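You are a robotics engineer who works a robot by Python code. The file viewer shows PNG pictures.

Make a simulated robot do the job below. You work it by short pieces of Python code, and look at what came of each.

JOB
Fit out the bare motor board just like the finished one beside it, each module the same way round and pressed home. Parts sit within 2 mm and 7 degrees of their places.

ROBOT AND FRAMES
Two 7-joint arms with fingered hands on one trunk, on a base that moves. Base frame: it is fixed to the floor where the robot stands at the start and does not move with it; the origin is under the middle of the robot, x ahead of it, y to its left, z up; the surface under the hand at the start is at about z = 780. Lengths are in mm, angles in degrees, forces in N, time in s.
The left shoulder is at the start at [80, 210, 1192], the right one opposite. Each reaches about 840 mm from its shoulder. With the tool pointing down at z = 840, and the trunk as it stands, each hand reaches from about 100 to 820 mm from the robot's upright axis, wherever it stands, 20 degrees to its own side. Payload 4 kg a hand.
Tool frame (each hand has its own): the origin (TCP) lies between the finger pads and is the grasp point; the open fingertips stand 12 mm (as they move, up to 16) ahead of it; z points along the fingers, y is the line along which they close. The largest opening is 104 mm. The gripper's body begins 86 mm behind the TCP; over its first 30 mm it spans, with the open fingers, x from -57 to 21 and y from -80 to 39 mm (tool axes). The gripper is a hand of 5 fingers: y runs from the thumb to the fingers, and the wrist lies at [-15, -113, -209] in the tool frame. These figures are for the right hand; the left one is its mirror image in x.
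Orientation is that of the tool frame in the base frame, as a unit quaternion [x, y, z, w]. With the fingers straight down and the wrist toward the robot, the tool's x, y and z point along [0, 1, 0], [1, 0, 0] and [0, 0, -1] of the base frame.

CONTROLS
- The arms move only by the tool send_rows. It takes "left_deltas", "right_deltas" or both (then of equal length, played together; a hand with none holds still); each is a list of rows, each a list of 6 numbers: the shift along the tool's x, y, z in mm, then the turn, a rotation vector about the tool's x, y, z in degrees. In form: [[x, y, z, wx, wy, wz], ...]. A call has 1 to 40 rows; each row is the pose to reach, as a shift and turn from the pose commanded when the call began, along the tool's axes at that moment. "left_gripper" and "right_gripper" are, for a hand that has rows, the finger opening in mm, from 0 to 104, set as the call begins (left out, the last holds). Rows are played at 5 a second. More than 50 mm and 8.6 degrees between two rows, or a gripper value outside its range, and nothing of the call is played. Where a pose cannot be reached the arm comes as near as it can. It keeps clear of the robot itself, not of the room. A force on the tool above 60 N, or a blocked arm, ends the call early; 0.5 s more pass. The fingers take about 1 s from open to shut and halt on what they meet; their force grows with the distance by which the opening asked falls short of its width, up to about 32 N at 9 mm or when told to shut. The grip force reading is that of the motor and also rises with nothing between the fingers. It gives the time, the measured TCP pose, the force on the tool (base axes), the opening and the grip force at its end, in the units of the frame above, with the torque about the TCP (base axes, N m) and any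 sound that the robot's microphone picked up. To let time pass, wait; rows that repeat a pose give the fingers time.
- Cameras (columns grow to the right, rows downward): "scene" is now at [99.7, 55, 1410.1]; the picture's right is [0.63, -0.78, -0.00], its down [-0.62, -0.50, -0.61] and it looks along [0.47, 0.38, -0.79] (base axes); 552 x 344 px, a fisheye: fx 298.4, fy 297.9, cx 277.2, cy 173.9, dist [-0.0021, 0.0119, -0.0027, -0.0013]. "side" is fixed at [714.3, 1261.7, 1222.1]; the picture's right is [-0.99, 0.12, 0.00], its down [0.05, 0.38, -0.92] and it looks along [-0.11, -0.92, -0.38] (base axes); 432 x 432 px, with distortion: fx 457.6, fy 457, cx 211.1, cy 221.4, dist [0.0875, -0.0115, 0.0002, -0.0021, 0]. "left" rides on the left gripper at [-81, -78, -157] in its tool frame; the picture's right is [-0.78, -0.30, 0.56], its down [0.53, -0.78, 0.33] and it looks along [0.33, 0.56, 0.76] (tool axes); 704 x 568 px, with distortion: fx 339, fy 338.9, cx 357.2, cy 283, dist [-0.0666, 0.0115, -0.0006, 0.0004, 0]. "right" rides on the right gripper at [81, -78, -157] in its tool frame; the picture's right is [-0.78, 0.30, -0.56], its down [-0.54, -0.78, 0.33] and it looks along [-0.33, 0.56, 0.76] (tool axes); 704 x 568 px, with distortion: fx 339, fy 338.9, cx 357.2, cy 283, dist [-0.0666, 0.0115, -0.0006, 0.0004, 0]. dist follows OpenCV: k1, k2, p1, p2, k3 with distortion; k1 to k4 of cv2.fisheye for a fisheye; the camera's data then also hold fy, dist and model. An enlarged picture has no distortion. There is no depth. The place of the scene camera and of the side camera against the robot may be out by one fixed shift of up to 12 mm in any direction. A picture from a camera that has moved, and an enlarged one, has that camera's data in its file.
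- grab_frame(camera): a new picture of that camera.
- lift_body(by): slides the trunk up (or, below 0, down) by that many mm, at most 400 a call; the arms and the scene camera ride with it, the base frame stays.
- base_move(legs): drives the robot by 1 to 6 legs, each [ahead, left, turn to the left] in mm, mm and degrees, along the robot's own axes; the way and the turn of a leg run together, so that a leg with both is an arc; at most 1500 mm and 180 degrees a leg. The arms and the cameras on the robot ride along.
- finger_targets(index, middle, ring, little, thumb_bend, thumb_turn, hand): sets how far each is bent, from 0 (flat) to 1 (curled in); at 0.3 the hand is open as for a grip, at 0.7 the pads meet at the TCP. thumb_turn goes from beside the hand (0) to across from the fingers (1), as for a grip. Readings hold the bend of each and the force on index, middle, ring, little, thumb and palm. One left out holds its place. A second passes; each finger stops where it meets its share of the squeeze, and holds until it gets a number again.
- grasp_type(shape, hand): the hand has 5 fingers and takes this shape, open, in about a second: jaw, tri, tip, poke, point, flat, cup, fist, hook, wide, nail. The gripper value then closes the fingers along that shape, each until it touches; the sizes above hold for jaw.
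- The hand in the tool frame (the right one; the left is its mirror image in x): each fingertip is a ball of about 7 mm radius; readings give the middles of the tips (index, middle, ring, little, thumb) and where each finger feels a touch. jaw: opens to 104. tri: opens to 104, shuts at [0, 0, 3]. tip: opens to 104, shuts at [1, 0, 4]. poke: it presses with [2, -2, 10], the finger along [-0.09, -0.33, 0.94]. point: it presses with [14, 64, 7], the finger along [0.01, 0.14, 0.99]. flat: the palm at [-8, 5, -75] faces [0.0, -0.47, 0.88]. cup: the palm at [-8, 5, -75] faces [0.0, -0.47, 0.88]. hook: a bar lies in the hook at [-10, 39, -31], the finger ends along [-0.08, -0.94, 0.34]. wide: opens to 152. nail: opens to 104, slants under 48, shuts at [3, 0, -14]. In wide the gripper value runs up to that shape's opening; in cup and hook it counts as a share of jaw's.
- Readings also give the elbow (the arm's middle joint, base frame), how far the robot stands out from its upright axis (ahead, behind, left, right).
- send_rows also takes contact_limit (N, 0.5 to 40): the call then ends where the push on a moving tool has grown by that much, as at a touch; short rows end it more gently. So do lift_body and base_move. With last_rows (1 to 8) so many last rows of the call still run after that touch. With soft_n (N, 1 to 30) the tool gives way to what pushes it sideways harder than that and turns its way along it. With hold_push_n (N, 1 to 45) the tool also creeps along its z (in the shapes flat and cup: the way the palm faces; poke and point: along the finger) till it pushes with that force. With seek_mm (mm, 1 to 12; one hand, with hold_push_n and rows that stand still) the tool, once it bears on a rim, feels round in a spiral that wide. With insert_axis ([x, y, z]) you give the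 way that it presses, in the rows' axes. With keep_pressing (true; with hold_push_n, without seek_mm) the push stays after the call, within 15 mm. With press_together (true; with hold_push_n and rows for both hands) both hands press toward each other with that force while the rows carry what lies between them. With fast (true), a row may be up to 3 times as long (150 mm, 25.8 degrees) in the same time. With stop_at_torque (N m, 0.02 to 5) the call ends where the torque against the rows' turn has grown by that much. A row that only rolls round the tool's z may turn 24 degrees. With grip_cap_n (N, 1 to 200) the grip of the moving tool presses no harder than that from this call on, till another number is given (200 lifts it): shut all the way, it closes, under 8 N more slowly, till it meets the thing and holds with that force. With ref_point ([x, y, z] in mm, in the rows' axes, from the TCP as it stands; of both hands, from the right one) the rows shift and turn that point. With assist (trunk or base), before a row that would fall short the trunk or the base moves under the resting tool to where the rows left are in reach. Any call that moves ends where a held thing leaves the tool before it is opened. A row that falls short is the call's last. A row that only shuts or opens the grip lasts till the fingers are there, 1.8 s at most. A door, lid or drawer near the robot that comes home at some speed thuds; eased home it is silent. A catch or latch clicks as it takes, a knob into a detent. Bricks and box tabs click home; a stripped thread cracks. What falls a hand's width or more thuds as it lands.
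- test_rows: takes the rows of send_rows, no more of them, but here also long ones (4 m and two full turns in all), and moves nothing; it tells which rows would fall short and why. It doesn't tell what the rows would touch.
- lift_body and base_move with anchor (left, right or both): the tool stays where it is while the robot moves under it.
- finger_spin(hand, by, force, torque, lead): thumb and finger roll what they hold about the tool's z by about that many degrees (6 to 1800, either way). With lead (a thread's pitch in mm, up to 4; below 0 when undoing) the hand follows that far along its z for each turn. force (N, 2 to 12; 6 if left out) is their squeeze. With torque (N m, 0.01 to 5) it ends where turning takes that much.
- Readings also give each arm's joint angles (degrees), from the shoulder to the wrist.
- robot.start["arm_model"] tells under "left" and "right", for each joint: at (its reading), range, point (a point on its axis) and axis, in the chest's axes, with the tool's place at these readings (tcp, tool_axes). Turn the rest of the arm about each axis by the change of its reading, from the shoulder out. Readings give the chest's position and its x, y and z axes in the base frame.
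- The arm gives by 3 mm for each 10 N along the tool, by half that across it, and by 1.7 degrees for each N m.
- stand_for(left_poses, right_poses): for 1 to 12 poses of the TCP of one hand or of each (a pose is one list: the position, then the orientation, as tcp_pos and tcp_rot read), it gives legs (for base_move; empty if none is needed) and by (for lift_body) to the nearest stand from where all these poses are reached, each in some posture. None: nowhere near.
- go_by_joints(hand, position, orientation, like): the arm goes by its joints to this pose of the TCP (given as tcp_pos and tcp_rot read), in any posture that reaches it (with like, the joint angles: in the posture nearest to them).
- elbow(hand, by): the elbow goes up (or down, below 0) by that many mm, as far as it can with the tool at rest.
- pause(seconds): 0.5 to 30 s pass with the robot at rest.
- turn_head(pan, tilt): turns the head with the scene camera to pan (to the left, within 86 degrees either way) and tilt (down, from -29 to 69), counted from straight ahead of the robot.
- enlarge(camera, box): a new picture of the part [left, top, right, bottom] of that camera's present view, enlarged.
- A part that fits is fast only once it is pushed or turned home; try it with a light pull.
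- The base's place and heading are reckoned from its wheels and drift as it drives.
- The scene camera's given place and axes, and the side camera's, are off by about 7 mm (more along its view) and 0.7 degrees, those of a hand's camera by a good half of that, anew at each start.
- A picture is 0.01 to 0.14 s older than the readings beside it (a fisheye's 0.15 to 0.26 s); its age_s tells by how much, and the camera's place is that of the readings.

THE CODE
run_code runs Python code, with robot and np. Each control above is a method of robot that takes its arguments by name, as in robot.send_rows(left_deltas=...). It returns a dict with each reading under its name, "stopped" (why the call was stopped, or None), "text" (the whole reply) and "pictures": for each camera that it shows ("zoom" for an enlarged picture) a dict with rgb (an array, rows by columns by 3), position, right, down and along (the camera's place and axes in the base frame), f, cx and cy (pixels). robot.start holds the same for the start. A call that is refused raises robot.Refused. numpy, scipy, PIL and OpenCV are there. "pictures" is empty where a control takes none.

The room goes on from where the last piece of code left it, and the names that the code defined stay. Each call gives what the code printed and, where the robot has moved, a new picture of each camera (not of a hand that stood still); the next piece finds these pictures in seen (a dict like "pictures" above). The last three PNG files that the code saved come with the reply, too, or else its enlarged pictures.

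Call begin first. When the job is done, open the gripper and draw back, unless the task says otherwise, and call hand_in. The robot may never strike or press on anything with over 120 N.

Request:
begin()

```text
The code runs in /workdir/runs/start0.
t: 0.0
left_tcp_pos: [297.3, 409.8, 1107.4]
left_tcp_rot: [0.707, 0.707, 0.001, 0.0]
left_force: [-0.2, 0.3, 0.6]
left_wrist_torque: [-0.02, 0.0, 0.0]
left_width: 103.9
left_finger_force: 0.1
left_shape: jaw
left_bend: [0.3, 0.3, 0.3, 0.3, 0.3, 0.97]
left_finger forces: [0.1, 0.1, 0.0, 0.0, 0.0, 0.0]
left_fingertips: [[-4.9, 58.7, 3.1], [10.6, 58.9, 3.4], [27.9, 59.2, 0.8], [43.0, 57.1, -18.4], [0.2, -58.6, 2.6]]
left_joint angles: [-83.2, -66.4, 146.7, 119.5, 85.7, -113.1, 6.4]
left_elbow: [40.2, 476.1, 1057.6]
right_tcp_pos: [437.3, -308.5, 1067.2]
right_tcp_rot: [0.707, 0.707, -0.001, -0.001]
right_force: [0.2, -0.2, 0.0]
right_wrist_torque: [0.01, 0.01, 0.0]
right_width: 103.7
right_finger_force: 0.1
right_shape: jaw
right_bend: [0.3, 0.3, 0.3, 0.3, 0.3, 0.97]
right_finger forces: [0.0, 0.1, 0.0, 0.1, 0.0, 0.0]
right_fingertips: [[5.9, 58.1, 2.6], [-11.0, 58.8, 4.3], [-28.6, 59.5, 0.4], [-43.5, 56.9, -18.6], [-0.6, -59.1, 1.7]]
right_joint angles: [72.1, 71.7, -55.0, 116.8, 65.5, -97.6, 29.0]
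right_elbow: [149.8, -484.7, 1092.4]
trunk travel left (down, up): [-567.0, 273.0]
robot x, y, heading: [2.4, 2.0, -0.1]
stands out: [513.0, 270.0, 538.0, 557.0]
chest position: [1.4, 0.4, 1191.8]
chest axes: [[1.0, 0.0, -0.0015], [0.0, 1.0, -0.0002], [0.0015, 0.0002, 1.0]]
head pan, tilt: [38.9, 52.4]
at 0 s; pictures: scene, right, left, side
```

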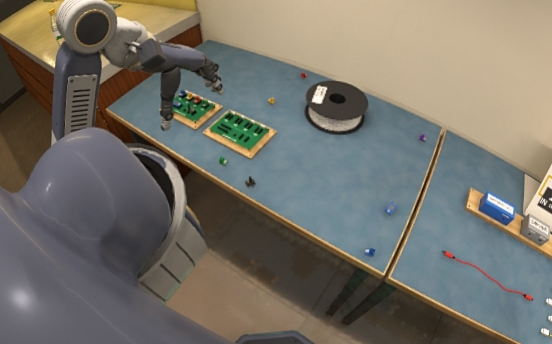

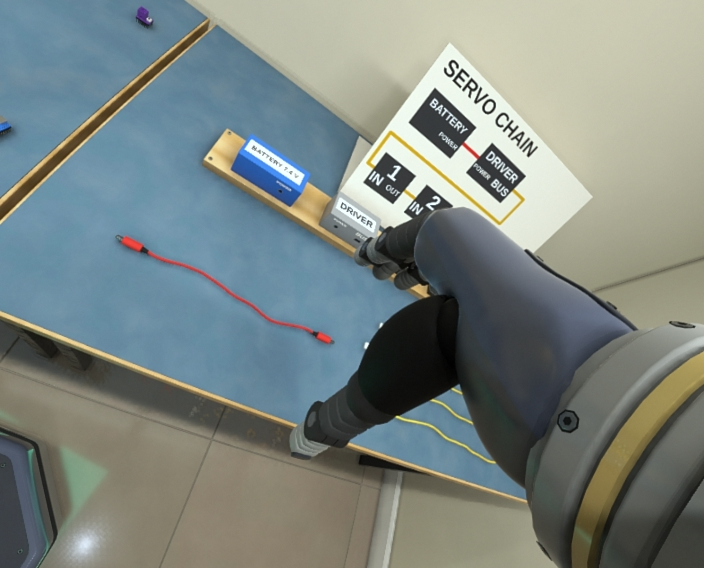

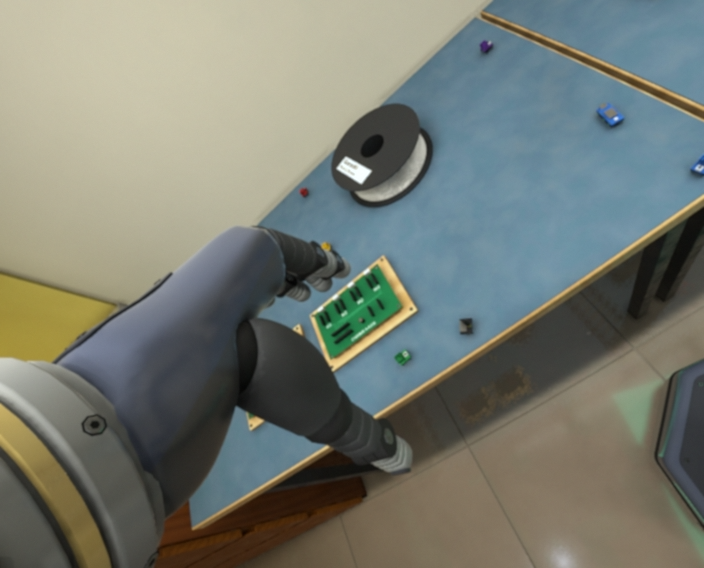

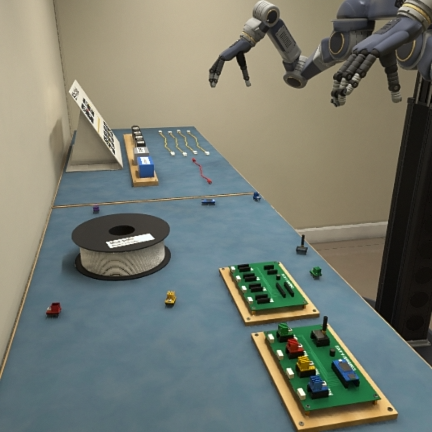

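```python
import numpy as np, cv2
from PIL import Image
print(robot.start.keys())
for k,v in robot.start['pictures'].items():
    print(k, {a:(b if a!='rgb' else b.shape) for a,b in v.items()})
r1=robot.enlarge(camera='side', box=[230,300,410,432])
print(r1['text'])
r2=robot.enlarge(camera='side', box=[200,220,340,340])
r3=robot.enlarge(camera='scene', box=[160,70,290,190])
```

```text
dict_keys(['stopped', 'text', 't', 'left_tcp_pos', 'left_tcp_rot', 'left_force', 'left_wrist_torque', 'left_width', 'left_finger_force', 'left_shape', 'left_bend', 'left_finger forces', 'left_fingertips', 'left_joint angles', 'left_elbow', 'right_tcp_pos', 'right_tcp_rot', 'right_force', 'right_wrist_torque', 'right_width', 'right_finger_force', 'right_shape', 'right_bend', 'right_finger forces', 'right_fingertips', 'right_joint angles', 'right_elbow', 'trunk travel left (down, up)', 'robot x, y, heading', 'stands out', 'chest position', 'chest axes', 'head pan, tilt', 'pictures', 'arm_model'])
scene {'position': array([  99.7,   55. , 1410.1]), 'right': array([ 0.6286, -0.7777, -0.0008]), 'down': array([-0.6172, -0.4983, -0.6089]), 'along': array([ 0.4732,  0.3833, -0.7932]), 'f': 298.4, 'cx': 277.2, 'cy': 173.9, 'fy': 297.9, 'dist': array([-0.0021,  0.0119, -0.0027, -0.0013]), 'model': 'fisheye', 'age_s': 0.174, 'rgb': (344, 552, 3)}
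right {'position': array([ 359.6, -227.4, 1222.6]), 'right': array([ 0.2974, -0.7764,  0.5556]), 'down': array([-0.7774, -0.5348, -0.3312]), 'along': array([ 0.5542, -0.3335, -0.7626]), 'f': 339.0, 'cx': 357.2, 'cy': 283.0, 'fy': 338.9, 'dist': array([-0.0666,  0.0115, -0.0006,  0.0004,  0.    ]), 'model': 'radial', 'age_s': 0.031, 'rgb': (568, 704, 3)}
left {'position': array([ 219.2,  330.3, 1263.6]), 'right': array([-0.2963, -0.7766, -0.556 ]), 'down': array([-0.7779,  0.534 , -0.3313]), 'along': array([ 0.5541,  0.3344, -0.7623]), 'f': 339.0, 'cx': 357.2, 'cy': 283.0, 'fy': 338.9, 'dist': array([-0.0666,  0.0115, -0.0006,  0.0004,  0.    ]), 'model': 'radial', 'age_s': 0.037, 'rgb': (568, 704, 3)}
side {'position': array([ 714.3, 1261.7, 1222.1]), 'right': array([-0.9923,  0.1238,  0.    ]), 'down': array([ 0.0475,  0.3806, -0.9235]), 'along': array([-0.1143, -0.9164, -0.3835]), 'f': 457.6, 'cx': 211.1, 'cy': 221.4, 'fy': 457.0, 'dist': array([ 0.0875, -0.0115,  0.0002, -0.0021,  0.    ]), 'model': 'radial', 'age_s': 0.048, 'rgb': (432, 432, 3)}
2.44 times; it has an f, cx and cy of its own
at 0 s; pictures: 002_zoom.png, 003_zoom.png, 004_zoom.png
```

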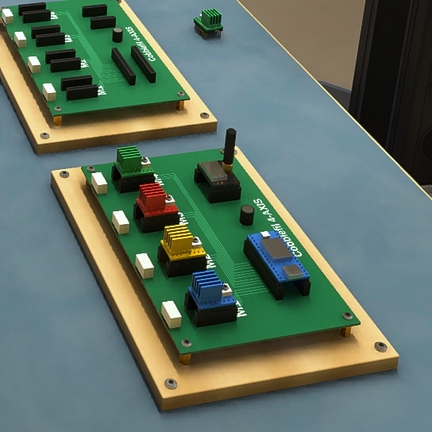

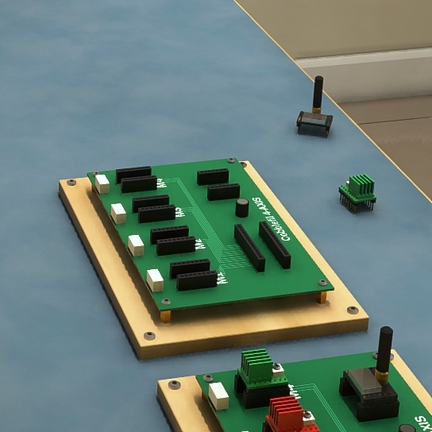

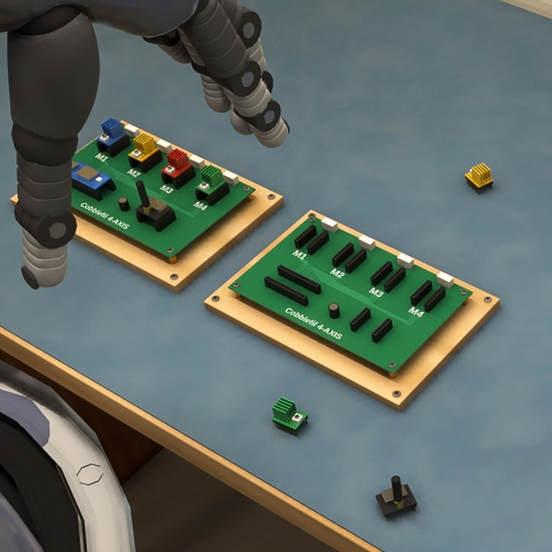

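```python
from scipy.spatial.transform import Rotation as R
np.set_printoptions(precision=2, suppress=True, linewidth=160)
def ray(p,u,v):
    K=np.array([[p['f'],0,p['cx']],[0,p.get('fy',p['f']),p['cy']],[0,0,1.]])
    pt=np.array([[[u,v]]],float)
    if p.get('model')=='fisheye':
        x,y=cv2.fisheye.undistortPoints(pt,K,np.array(p['dist'],float))[0,0]
    elif p.get('dist') is not None:
        x,y=cv2.undistortPoints(pt,K,np.array(p['dist'],float))[0,0]
    else:
        x=(u-p['cx'])/p['f']; y=(v-p['cy'])/p.get('fy',p['f'])
    d=x*np.array(p['right'])+y*np.array(p['down'])+np.array(p['along'])
    return np.array(p['position'],float), d/np.linalg.norm(d)
def onz(p,u,v,z):
    o,d=ray(p,u,v); return o+d*(z-o[2])/d[2]
def proj(p,P):
    P=np.atleast_2d(np.array(P,float))-np.array(p['position'])
    c=np.stack([P@p['right'],P@p['down'],P@p['along']],1)
    K=np.array([[p['f'],0,p['cx']],[0,p.get('fy',p['f']),p['cy']],[0,0,1.]])
    if p.get('model')=='fisheye':
        o=cv2.fisheye.projectPoints(c[None],np.zeros(3),np.zeros(3),K,np.array(p['dist'],float))[0][0]
    else:
        d=p.get('dist'); d=np.zeros(5) if d is None else np.array(d,float)
        o=cv2.projectPoints(c,np.zeros(3),np.zeros(3),K,d)[0][:,0]
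    return o
def tri(obs):
    A=np.zeros((3,3));b=np.zeros(3);rs=[]
    for p,u,v in obs:
        o,d=ray(p,u,v);M=np.eye(3)-np.outer(d,d);A+=M;b+=M@o;rs.append((o,M))
    X=np.linalg.solve(A,b)
    return X,[float(np.linalg.norm(M@(X-o))) for o,M in rs]
S=robot.start['pictures']
for n,(a,b,c) in dict(green=((223,161),(402,357),(316,272)),radio=((250,183),(465,327),(302,249)),yellow=((271,100),(327,247),(171,297)),red=((303,75),(304,192),(54,309)),purple=((423,138),(486,46),(96,208)),mcu=((391,208),(610,115),(208,202)),blue=((369,252),(699,165),(257,196))).items():
    print(n,tri([(S['scene'],*a),(S['left'],*b),(S['side'],*c)]), onz(S['scene'],*a,790), onz(S['left'],*b,790))
print({k:(v if k!='rgb' else v.shape) for k,v in r1['pictures']['zoom'].items()})
print(robot.start['arm_model'])
for b in ([350,190,420,270],[400,115,445,160],[255,60,320,115]):
    robot.enlarge(camera='scene',box=b)
```

```text
green (array([409.2 , 506.56, 785.89]), [6.300201573946254, 11.417624363078632, 5.512354049759123]) [410.99 498.46 790.  ] [398.54 511.91 790.  ]
radio (array([402.99, 399.31, 782.44]), [5.890655639165628, 11.262458366093618, 5.902349670867739]) [402.81 390.45 790.  ] [391.21 405.14 790.  ]
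yellow (array([694.98, 569.79, 788.62]), [5.089511775273882, 9.802346122072667, 5.203194446846926]) [697.78 565.55 790.  ] [682.86 572.8  790.  ]
red (array([890.03, 579.36, 787.54]), [6.692360990335552, 10.097303103617476, 4.695971441418247]) [890.44 571.63 790.  ] [875.82 583.55 790.  ]
purple (array([876.89,  88.76, 783.26]), [5.612044641869414, 7.25235161450231, 2.3942044986004873]) [873.74  84.02 790.  ] [860.12  99.7  790.  ]
mcu (array([571.61,  63.43, 777.06]), [3.4324832638982388, 6.757682230557858, 3.3982885200663384]) [565.82  61.93 790.  ] [554.89  75.35 790.  ]
blue (array([427.94,  51.9 , 783.59]), [2.6005518799435436, 7.078728850029285, 4.848372767671784]) [426.12  49.74 790.  ] [419.41  61.93 790.  ]
{'position': array([ 714.3, 1261.7, 1222.1]), 'right': array([-0.99,  0.12,  0.  ]), 'down': array([ 0.05,  0.38, -0.92]), 'along': array([-0.11, -0.92, -0.38]), 'f': 1116.1, 'cx': -45.9, 'cy': -101.0, 'age_s': 0.048, 'rgb': (432, 432, 3)}
{'left': {'at': [-83.23, -66.45, 146.74, 119.46, 85.66, -113.1, 6.41], 'range': [[-107.0, 107.0], [-66.0, 124.0], [-147.0, 147.0], [2.0, 147.0], [-164.0, 164.0], [-115.0, 115.0], [-172.0, 172.0]], 'point': [[78.2, 209.7, 70.3], [78.3, 209.8, 0.3], [68.6, 291.7, -35.7], [36.0, 475.0, -135.0], [80.1, 445.3, -52.5], [180.4, 424.4, 123.9], [222.7, 424.4, 68.1]], 'axis': [[-0.0015, -0.0002, 1.0], [-0.993, -0.1178, -0.0015], [0.1074, -0.9104, 0.3996], [0.857, -0.119, -0.5015], [-0.4917, 0.1027, -0.8647], [-0.0891, -0.9937, -0.0673], [-0.6038, 0.0001, 0.7971]], 'slides': [False, False, False, False, False, False, False], 'tcp': [294.4, 409.4, -85.1], 'tool_axes': [[0.0002, 1.0, 0.0], [1.0, -0.0002, 0.0025], [0.0025, 0.0, -1.0]]}, 'right': {'at': [72.15, 71.7, -55.03, 116.82, 65.54, -97.59, 28.98], 'range': [[-107.0, 107.0], [-66.0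, 124.0], [-147.0, 147.0], [2.0, 147.0], [-164.0, 164.0], [-115.0, 115.0], [-172.0, 172.0]], 'point': [[78.2, -210.3, 70.2], [78.3, -210.2, 0.2], [104.5, -291.6, -28.1], [149.0, -482.9, -104.9], [195.2, -421.5, -43.9], [320.2, -323.8, 84.3], [362.4, -323.8, 28.4]], 'axis': [[0.0015, 0.0002, -1.0], [-0.9519, -0.3066, -0.0014], [0.2915, -0.9036, -0.3138], [-0.4677, -0.4208, 0.7773], [0.6131, 0.4789, 0.6282], [0.3858, -0.8755, 0.2909], [0.6023, 0.0002, -0.7983]], 'slides': [False, False, False, False, False, False, False], 'tcp': [433.8, -308.8, -124.9], 'tool_axes': [[0.001, 1.0, 0.001], [1.0, -0.001, 0.0006], [0.0006, 0.001, -1.0]]}}
at 0 s; pictures: 005_zoom.png, 006_zoom.png, 007_zoom.png
```

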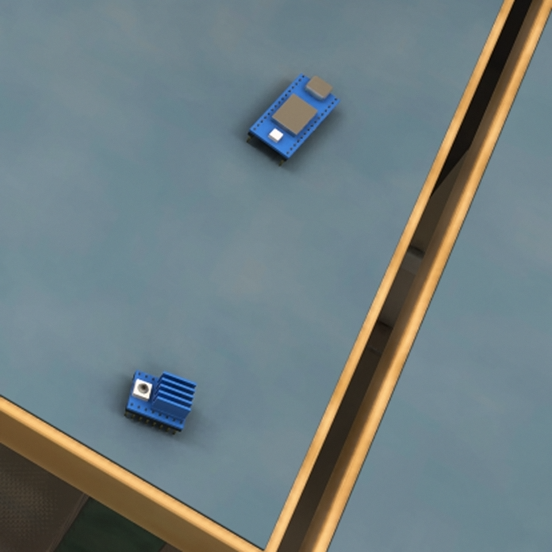

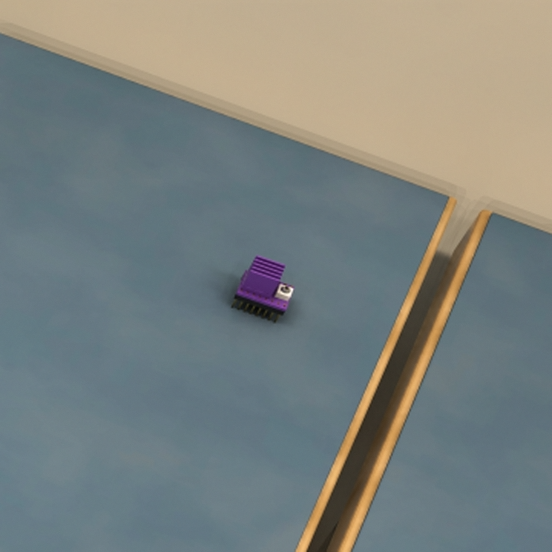

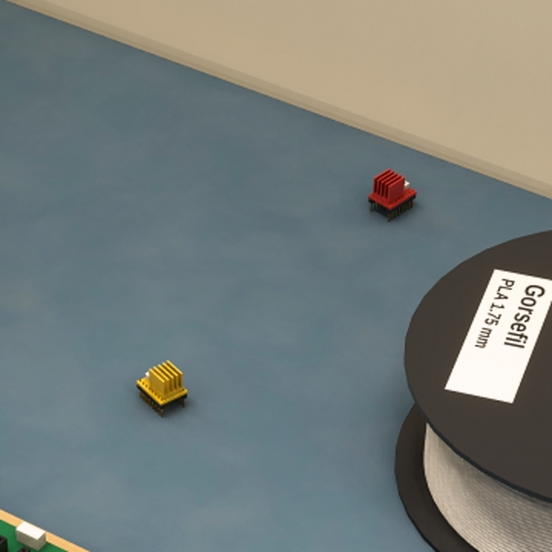

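```python
def save(p,name,scale=1):
    im=Image.fromarray(p['rgb'])
    if scale!=1: im=im.resize((int(im.width*scale),int(im.height*scale)),Image.LANCZOS)
    im.save(name)
r=robot.turn_head(pan=75,tilt=45)
a=robot.grab_frame(camera='scene')['pictures']['scene']; save(a,'a.png',2)
r=robot.turn_head(pan=0,tilt=69)
b=robot.grab_frame(camera='scene')['pictures']['scene']; save(b,'b.png',2)
print(r['text'])
for uv in [(106,111),(387,279),(443,128),(208,42)]:
    print(onz(S['scene'],*uv,780))
for uv in [(204,132),(250,159),(277,131),(233,111),(195,128),(223,107)]:
    print(onz(S['scene'],*uv,790))
```

```text
t: 3.3
left_tcp_pos: [297.5, 409.6, 1107.4]
left_tcp_rot: [0.707, 0.707, 0.0, -0.001]
left_force: [-0.9, 0.7, 0.6]
left_wrist_torque: [-0.01, 0.02, 0.01]
left_width: 103.9
left_finger_force: 0.0
left_shape: jaw
left_bend: [0.3, 0.3, 0.3, 0.3, 0.3, 0.97]
left_finger forces: [0.0, 0.1, 0.1, 0.1, 0.0, 0.1]
left_fingertips: [[-4.9, 58.7, 3.1], [10.6, 58.9, 3.4], [27.9, 59.2, 0.8], [43.0, 57.1, -18.4], [0.2, -58.6, 2.6]]
left_joint angles: [-83.3, -66.5, 146.7, 119.4, 85.7, -113.1, 6.5]
left_elbow: [39.8, 473.9, 1057.6]
right_tcp_pos: [437.2, -308.7, 1067.2]
right_tcp_rot: [0.707, 0.707, -0.001, -0.001]
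right_force: [-0.7, -0.2, -0.2]
right_wrist_torque: [0.01, 0.0, -0.02]
right_width: 103.7
right_finger_force: 0.0
right_shape: jaw
right_bend: [0.3, 0.3, 0.3, 0.3, 0.3, 0.97]
right_finger forces: [0.0, 0.0, 0.0, 0.1, 0.0, 0.1]
right_fingertips: [[5.9, 58.1, 2.6], [-11.0, 58.8, 4.3], [-28.6, 59.5, 0.4], [-43.5, 56.9, -18.6], [-0.6, -59.1, 1.7]]
right_joint angles: [72.1, 71.7, -55.0, 116.8, 65.6, -97.6, 28.9]
right_elbow: [149.8, -484.7, 1092.4]
trunk travel left (down, up): [-567.0, 273.0]
robot x, y, heading: [2.4, 2.0, -0.1]
stands out: [513.0, 270.0, 538.0, 557.0]
chest position: [1.4, 0.4, 1191.8]
chest axes: [[1.0, 0.0, -0.0014], [0.0, 1.0, -0.0002], [0.0014, 0.0002, 1.0]]
head pan, tilt: [0.0, 68.7]
[ 304.1  1045.85  780.  ]
[398.54 -20.44 780.  ]
[991.85  39.23 780.  ]
[ 873.84 1093.09  780.  ]
[455.01 627.94 790.  ]
[462.93 444.89 790.  ]
[594.34 456.22 790.  ]
[578.91 625.59 790.  ]
[449.39 664.86 790.  ]
[573.39 666.94 790.  ]
at 3 s; pictures: scene, side, a.png, b.png
```

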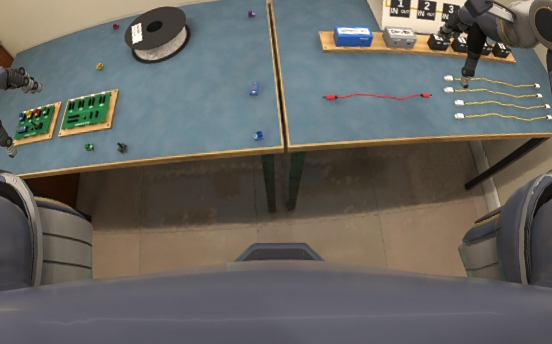

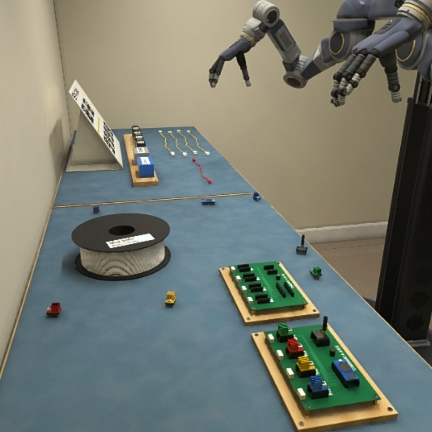

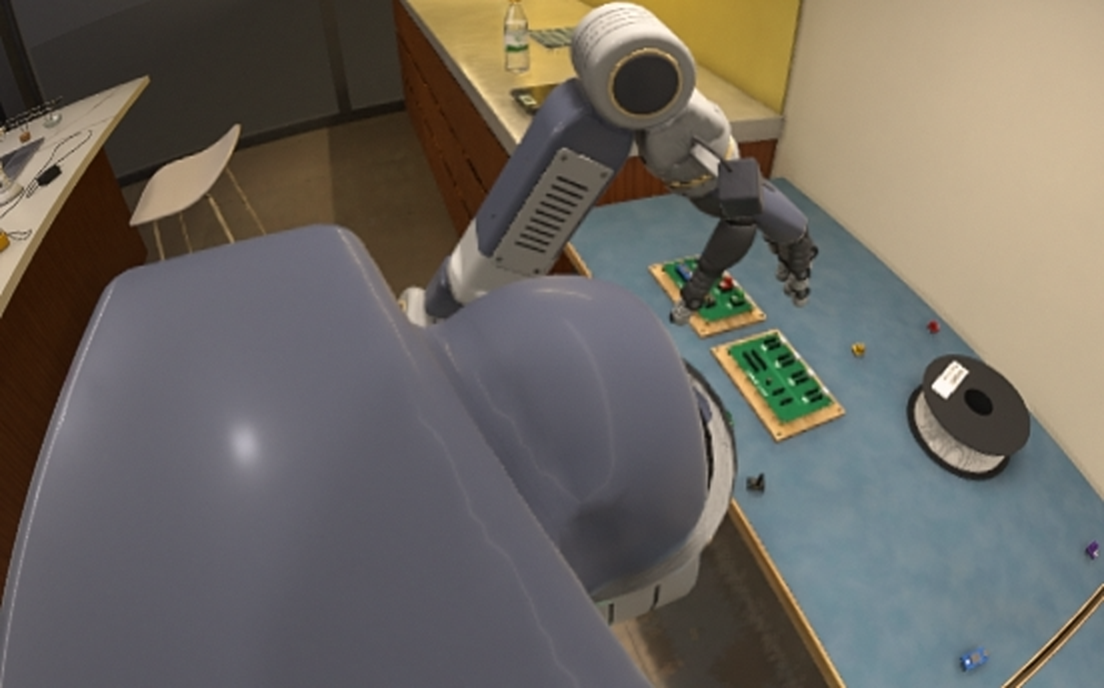

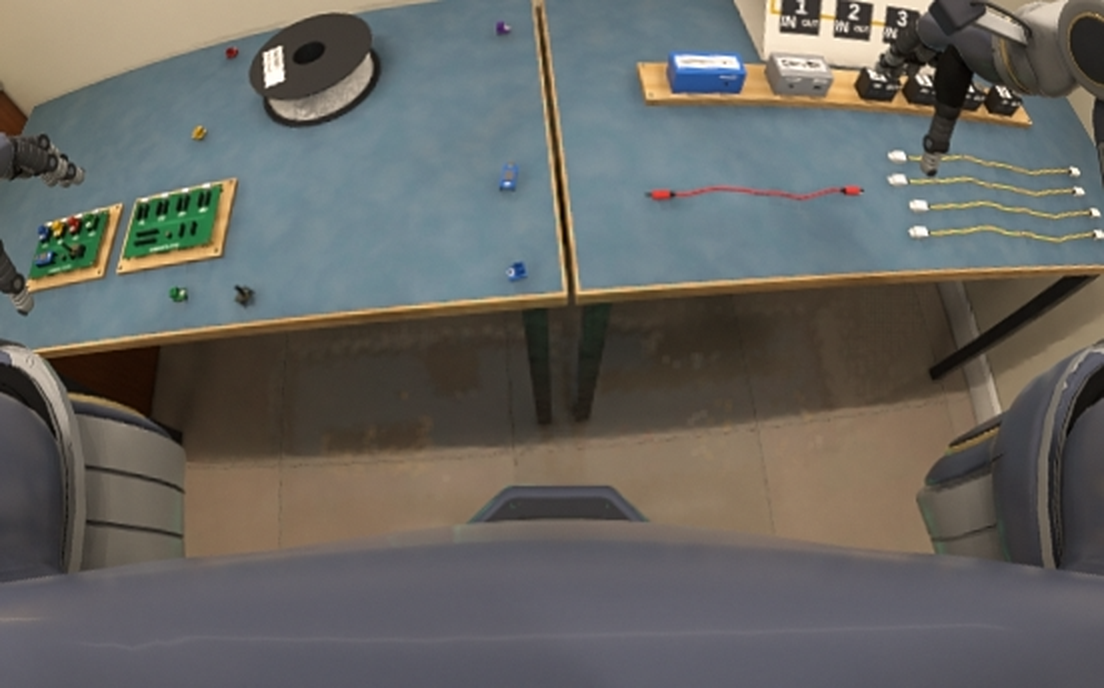

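```python
r=robot.base_move(legs=[[30,400,0]])
print(r['text'])
r=robot.turn_head(pan=20,tilt=55)
c=robot.grab_frame(camera='scene')['pictures']['scene']; save(c,'a.png',2)
```

```text
t: 5.9
left_tcp_pos: [323.2, 807.3, 1107.9]
left_tcp_rot: [0.704, 0.71, 0.0, 0.0]
left_force: [-0.1, 0.0, 0.4]
left_wrist_torque: [-0.02, 0.03, 0.02]
left_width: 103.9
left_finger_force: 0.0
left_shape: jaw
left_bend: [0.3, 0.3, 0.3, 0.3, 0.3, 0.97]
left_finger forces: [0.1, 0.0, 0.1, 0.1, 0.1, 0.0]
left_fingertips: [[-4.9, 58.7, 3.1], [10.6, 58.9, 3.4], [27.9, 59.2, 0.8], [43.0, 57.1, -18.4], [0.2, -58.6, 2.6]]
left_joint angles: [-83.3, -66.5, 146.7, 119.4, 85.7, -113.1, 6.5]
left_elbow: [59.8, 874.4, 1056.1]
right_tcp_pos: [468.7, 91.5, 1066.7]
right_tcp_rot: [0.704, 0.71, -0.001, -0.001]
right_force: [0.7, -0.9, 0.8]
right_wrist_torque: [0.03, -0.01, 0.02]
right_width: 103.7
right_finger_force: 0.1
right_shape: jaw
right_bend: [0.3, 0.3, 0.3, 0.3, 0.3, 0.97]
right_finger forces: [0.0, 0.0, 0.0, 0.0, 0.1, 0.0]
right_fingertips: [[5.9, 58.1, 2.6], [-11.0, 58.8, 4.3], [-28.6, 59.5, 0.4], [-43.5, 56.9, -18.6], [-0.6, -59.1, 1.7]]
right_joint angles: [72.2, 71.7, -55.0, 116.8, 65.6, -97.7, 29.0]
right_elbow: [181.7, -84.7, 1085.7]
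trunk travel left (down, up): [-567.0, 273.0]
robot x, y, heading: [31.5, 398.6, 0.5]
stands out: [513.0, 270.0, 537.0, 559.0]
chest position: [30.9, 395.7, 1192.2]
chest axes: [[1.0, 0.0081, -0.0012], [-0.0081, 1.0, 0.0013], [0.0012, -0.0013, 1.0]]
head pan, tilt: [0.0, 68.7]
at 7 s; pictures: scene, right, left, side, a.png
```

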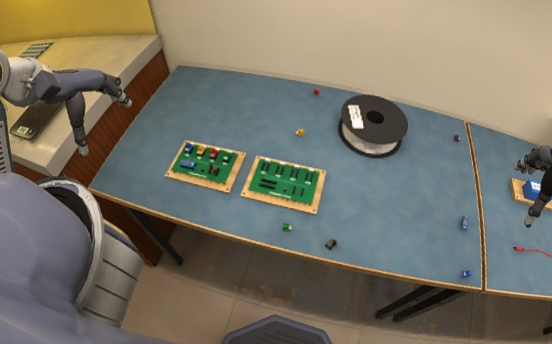

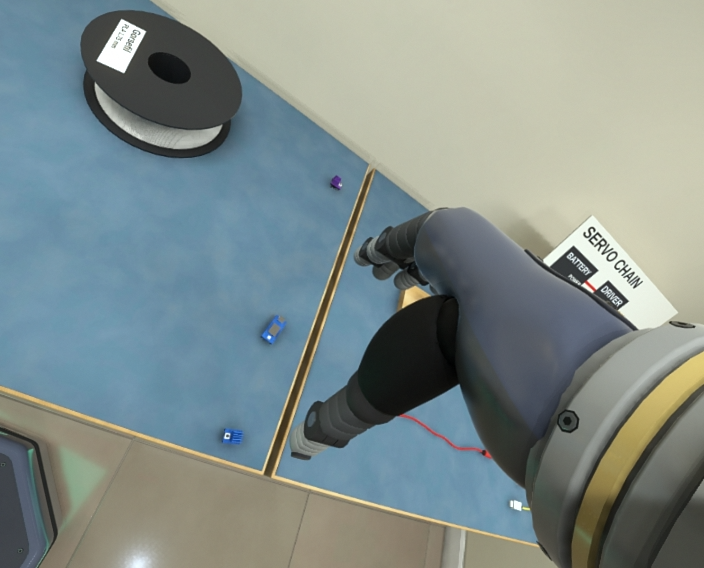

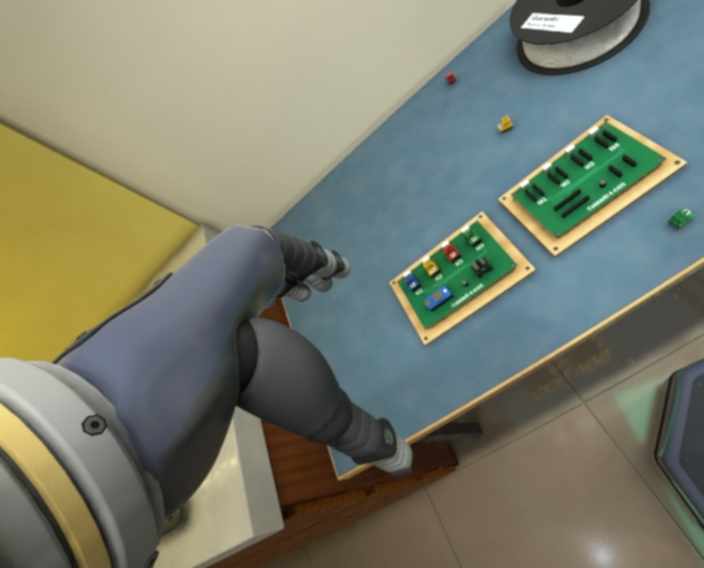

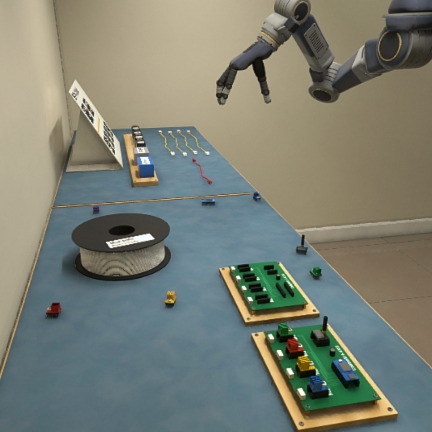

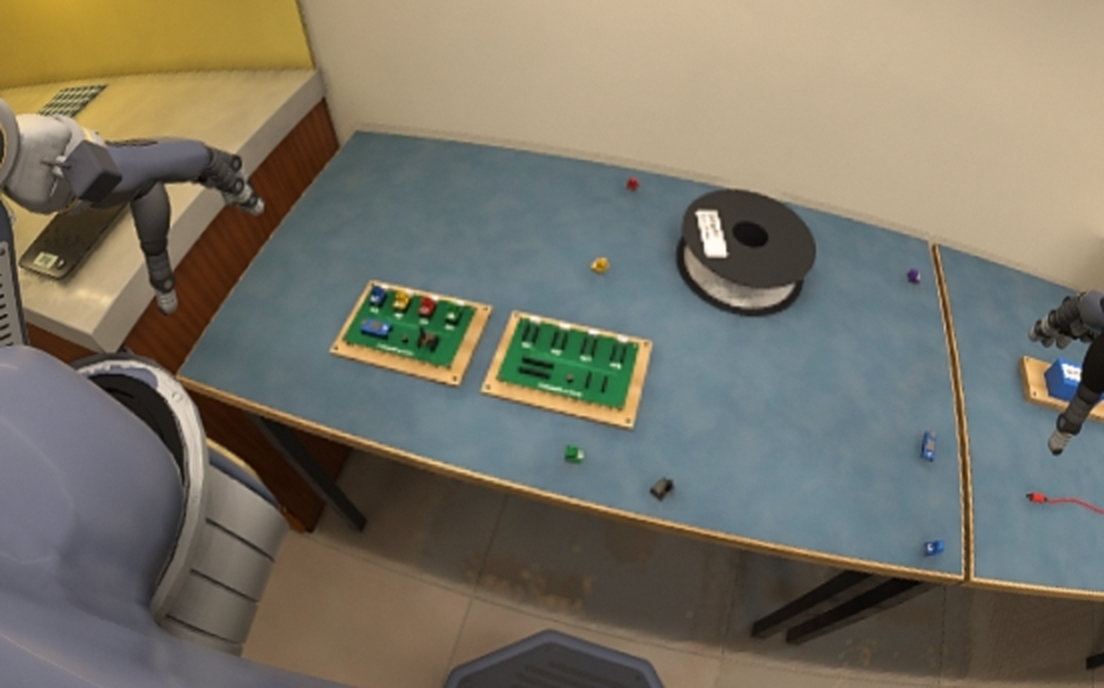

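```python
ST={'r':r}
def upd(r):
    if 'left_tcp_pos' in r: ST['r']=r
    return r
def pose(h):
    r=ST['r']; return np.array(r[h+'_tcp_pos'],float), R.from_quat(r[h+'_tcp_rot'])
R0=R.from_matrix(np.array([[0,1,0],[1,0,0],[0,0,-1.]]).T)
def down(yaw=0): return R.from_euler('z',yaw,degrees=True)*R0
def rows_to(h,P,Q=None,step=35,astep=7,start=None,nmin=1):
    p,q=pose(h) if start is None else start
    if Q is None: Q=q
    d=q.inv().apply(np.array(P,float)-p); w=(q.inv()*Q).as_rotvec(degrees=True)
    n=int(max(nmin,np.ceil(np.linalg.norm(d)/step),np.ceil(np.linalg.norm(w)/astep)))
    return [[float(x) for x in np.r_[d,w]*(i+1)/n] for i in range(n)]
def brief(r,h):
    p,q=np.array(r[h+'_tcp_pos']),R.from_quat(r[h+'_tcp_rot'])
    e=(q*R0.inv()).as_euler('zyx',degrees=True)
    print(h,'t',r['t'],'pos',p,'ypr',e,'F',r[h+'_force'],'w',r[h+'_width'],'gf',r[h+'_finger_force'],'stop',r['stopped'])
def move(h,P,Q=None,step=35,astep=7,hold=1,grip=None,quiet=False,nmin=1,**kw):
    rows=rows_to(h,P,Q,step,astep,nmin=nmin); rows+= [rows[-1]]*hold
    a={h+'_deltas':rows}
    if grip is not None: a[h+'_gripper']=grip
    r=upd(robot.send_rows(**a,**kw))
    if not quiet: brief(r,h)
    return r
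def test(h,P,Q=None,start=None):
    rows=rows_to(h,P,Q,start=start)
    t=robot.test_rows(**{h+'_deltas':rows}); print(t['text']); return t
def grab(c): return robot.grab_frame(camera=c)['pictures'][c]
def zoom_at(c,P,half=59,p=None):
    if p is None: p=grab(c)
    u,v=proj(p,P)[0]; H,W=p['rgb'].shape[:2]
    hx=half; hy=half*H/W if False else half
    u=min(max(u,hx),W-hx); v=min(max(v,hy),H-hy)
    return robot.enlarge(camera=c,box=[int(round(u-hx)),int(round(v-hy)),int(round(u+hx)),int(round(v+hy))])['pictures']['zoom']
test('left',[500,800,920],down(0))
r=move('left',[500,800,920],down(0))
print(r['text'])
r=upd(robot.grasp_type(shape='tip',hand='left'))
print(r['text'])
```

```text
every row is in reach
left fingertips at the last pose, as now bent (base frame): [[557.0, 793.0, 918.0], [558.0, 810.0, 917.0], [559.0, 827.0, 921.0], [556.0, 842.0, 940.0], [440.0, 800.0, 919.0]]
left t 10.0 pos [496.9 800.2 923.1] ypr [ 0.16 -0.16  0.  ] F [0.0, 0.1, -0.4] w 103.9 gf 0.1 stop None
t: 10.0
left_tcp_pos: [496.9, 800.2, 923.1]
left_tcp_rot: [0.706, 0.708, 0.001, 0.001]
left_force: [0.0, 0.1, -0.4]
left_wrist_torque: [-0.01, -0.01, 0.03]
left_width: 103.9
left_finger_force: 0.1
left_shape: jaw
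left_bend: [0.3, 0.3, 0.3, 0.3, 0.3, 0.97]
left_finger forces: [0.1, 0.0, 0.1, 0.0, 0.0, 0.1]
left_fingertips: [[-4.9, 58.7, 3.1], [10.6, 58.9, 3.4], [27.9, 59.2, 0.8], [43.0, 57.1, -18.4], [0.2, -58.6, 2.6]]
left_joint angles: [-96.9, -51.2, 112.2, 101.3, 51.5, -77.2, 1.3]
left_elbow: [113.5, 837.1, 999.2]
right_tcp_pos: [467.8, 92.6, 1065.6]
right_tcp_rot: [0.704, 0.71, -0.002, 0.0]
right_force: [0.1, 0.8, 0.5]
right_wrist_torque: [-0.01, 0.01, 0.01]
right_width: 103.7
right_finger_force: 0.0
right_shape: jaw
right_bend: [0.3, 0.3, 0.3, 0.3, 0.3, 0.97]
right_finger forces: [0.0, 0.0, 0.0, 0.0, 0.0, 0.0]
right_fingertips: [[5.9, 58.1, 2.6], [-11.0, 58.8, 4.3], [-28.6, 59.5, 0.4], [-43.5, 56.9, -18.6], [-0.6, -59.1, 1.7]]
right_joint angles: [72.2, 71.8, -54.9, 116.8, 65.7, -97.7, 29.0]
right_elbow: [181.7, -84.7, 1085.7]
left joints allow a turn about the tool's z of: [60.0, -50.0]
trunk travel left (down, up): [-567.0, 273.0]
robot x, y, heading: [31.5, 398.8, 0.5]
stands out: [548.0, 270.0, 507.0, 558.0]
chest position: [29.8, 397.1, 1191.6]
chest axes: [[1.0, 0.0082, -0.0018], [-0.0082, 1.0, -0.0001], [0.0018, 0.0001, 1.0]]
head pan, tilt: [20.1, 54.9]
t: 10.9
left_tcp_pos: [497.0, 800.3, 923.2]
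left_tcp_rot: [0.706, 0.708, 0.001, 0.002]
left_force: [-0.1, 1.1, 0.0]
left_wrist_torque: [-0.02, 0.0, 0.0]
left_width: 103.2
left_finger_force: 0.1
left_shape: tip
left_bend: [0.31, 0.92, 0.93, 0.93, 0.3, 0.97]
left_finger forces: [0.0, 0.1, 0.0, 0.1, 0.1, 0.0]
left_fingertips: [[-0.8, 57.8, 3.2], [8.5, -2.7, -45.2], [25.6, -6.9, -52.1], [37.0, -9.1, -57.4], [0.2, -58.6, 2.6]]
left_joint angles: [-96.9, -51.3, 112.2, 101.3, 51.5, -77.2, 1.3]
left_elbow: [113.5, 837.1, 999.2]
right_tcp_pos: [467.9, 92.6, 1065.6]
right_tcp_rot: [0.704, 0.71, -0.002, 0.0]
right_force: [0.3, 0.0, 0.5]
right_wrist_torque: [0.03, 0.03, -0.02]
right_width: 103.7
right_finger_force: 0.0
right_shape: jaw
right_bend: [0.3, 0.3, 0.3, 0.3, 0.3, 0.97]
right_finger forces: [0.1, 0.0, 0.0, 0.0, 0.1, 0.0]
right_fingertips: [[5.9, 58.1, 2.6], [-11.0, 58.8, 4.3], [-28.6, 59.5, 0.4], [-43.5, 56.9, -18.6], [-0.6, -59.1, 1.7]]
right_joint angles: [72.2, 71.8, -54.9, 116.8, 65.7, -97.7, 29.0]
right_elbow: [181.7, -84.7, 1085.7]
trunk travel left (down, up): [-567.0, 273.0]
robot x, y, heading: [31.5, 398.8, 0.5]
stands out: [539.0, 270.0, 507.0, 558.0]
chest position: [30.9, 397.4, 1191.3]
chest axes: [[1.0, 0.0082, -0.0018], [-0.0082, 1.0, -0.0001], [0.0018, 0.0001, 1.0]]
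head pan, tilt: [20.1, 54.9]
at 11 s; pictures: scene, left, side
```

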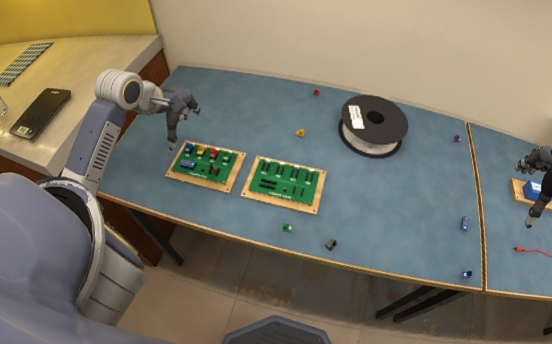

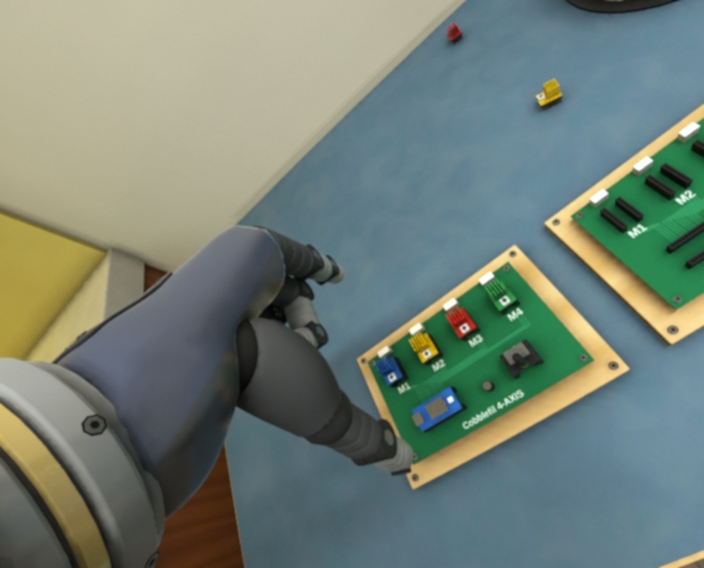

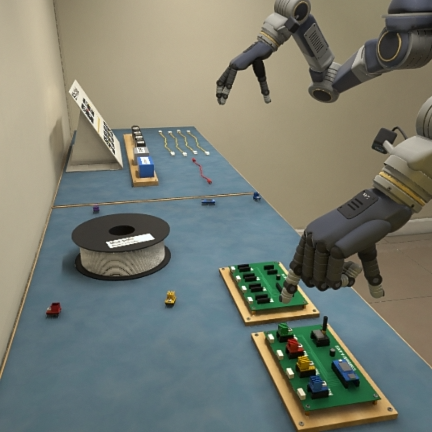

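```python
def zb(c,box): return robot.enlarge(camera=c,box=[int(x) for x in box])['pictures']['zoom']
ref_all=zb('left',[350,235,640,500])
ref_a=zb('left',[365,300,485,420])
ref_b=zb('left',[430,270,560,400])
print({k:(v if k!='rgb' else v.shape) for k,v in ref_a.items()})
```

```text
{'position': array([ 419.7,  721.1, 1080. ]), 'right': array([-0.3 , -0.78, -0.56]), 'down': array([-0.78,  0.53, -0.33]), 'along': array([ 0.56,  0.33, -0.76]), 'f': 1570.3, 'cx': 32.0, 'cy': -78.7, 'age_s': 0.028, 'rgb': (570, 704, 3)}
at 11 s; pictures: 021_zoom.png, 022_zoom.png, 023_zoom.png
```

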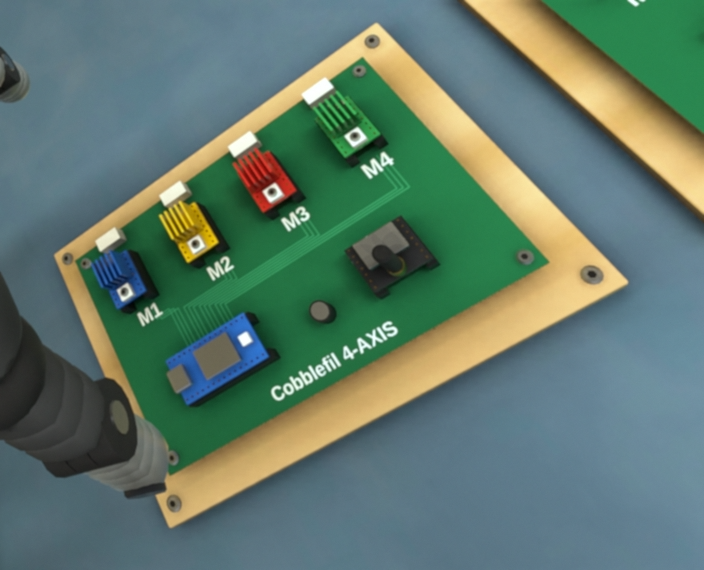

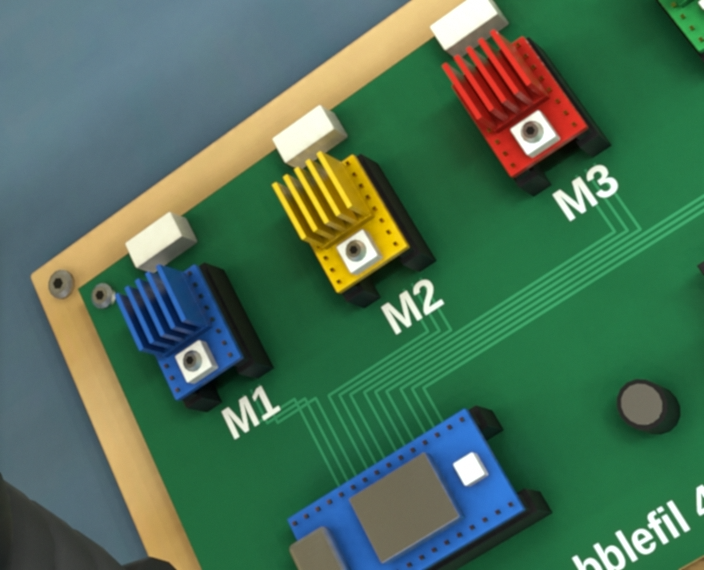

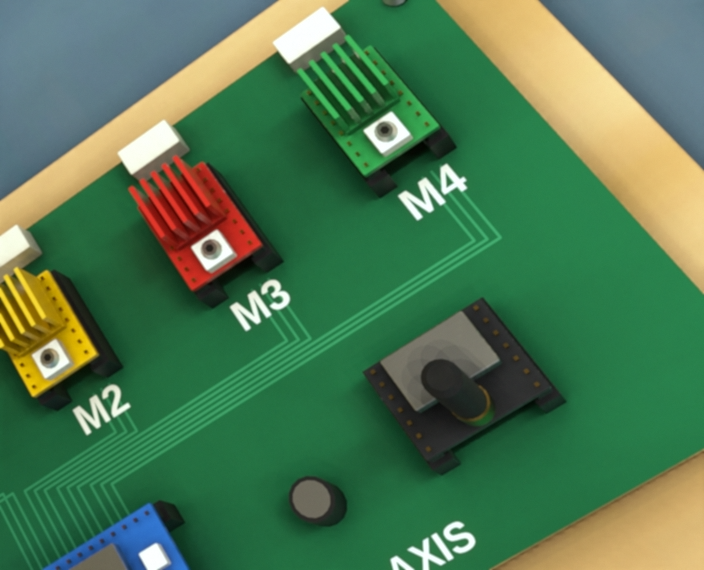

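```python
for g in (40,25,15,10):
    r=upd(robot.send_rows(left_deltas=[[0]*6]*3,left_gripper=g))
    print(g,r['left_width'],r['left_fingertips'],r['left_bend'],r['left_tcp_pos'],r['left_tcp_rot'])
p=grab('left')
print({k:(v.tolist() if hasattr(v,'tolist') else v) for k,v in p.items() if k!='rgb'})
P,Q=pose('left')
z=zoom_at('left',P,60)
z2=zoom_at('scene',P,46)
z3=zoom_at('side',P,40)
```

```text
40 38.9 [[-0.9, 26.7, 3.4], [9.4, -2.5, -46.8], [24.9, -6.6, -55.2], [37.0, -8.2, -62.7], [-0.2, -28.0, 2.3]] [0.54, 0.93, 0.95, 0.96, 0.55, 1.0] [497.0, 800.3, 923.1] [0.706, 0.708, 0.001, 0.001]
25 24.8 [[-0.6, 18.4, 4.3], [8.5, -3.4, -47.3], [24.9, -6.6, -55.2], [36.2, -7.6, -61.4], [-0.2, -20.6, 2.9]] [0.6, 0.93, 0.95, 0.96, 0.6, 1.0] [497.0, 800.3, 923.1] [0.706, 0.708, 0.001, 0.001]
15 14.1 [[0.5, 13.6, 3.9], [8.5, -3.4, -47.3], [24.9, -6.6, -55.2], [36.2, -7.6, -61.4], [-0.1, -14.7, 3.5]] [0.64, 0.93, 0.95, 0.96, 0.65, 1.0] [497.0, 800.3, 923.1] [0.706, 0.708, 0.001, 0.001]
10 10.3 [[-0.7, 11.4, 4.0], [8.5, -3.4, -47.3], [24.9, -6.6, -55.2], [36.7, -7.6, -62.2], [-0.4, -12.3, 3.4]] [0.66, 0.93, 0.95, 0.96, 0.66, 1.0] [497.0, 800.3, 923.1] [0.706, 0.708, 0.001, 0.001]
{'position': [419.8, 721.1, 1080.0], 'right': [-0.2963, -0.7763, -0.5565], 'down': [-0.7766, 0.535, -0.3327], 'along': [0.556, 0.3336, -0.7613], 'f': 339.0, 'cx': 357.2, 'cy': 283.0, 'fy': 338.9, 'dist': [-0.0666, 0.0115, -0.0006, 0.0004, 0.0], 'model': 'radial', 'age_s': 0.037}
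at 17 s; pictures: scene, left, side, 030_zoom.png, 032_zoom.png, 034_zoom.png
```

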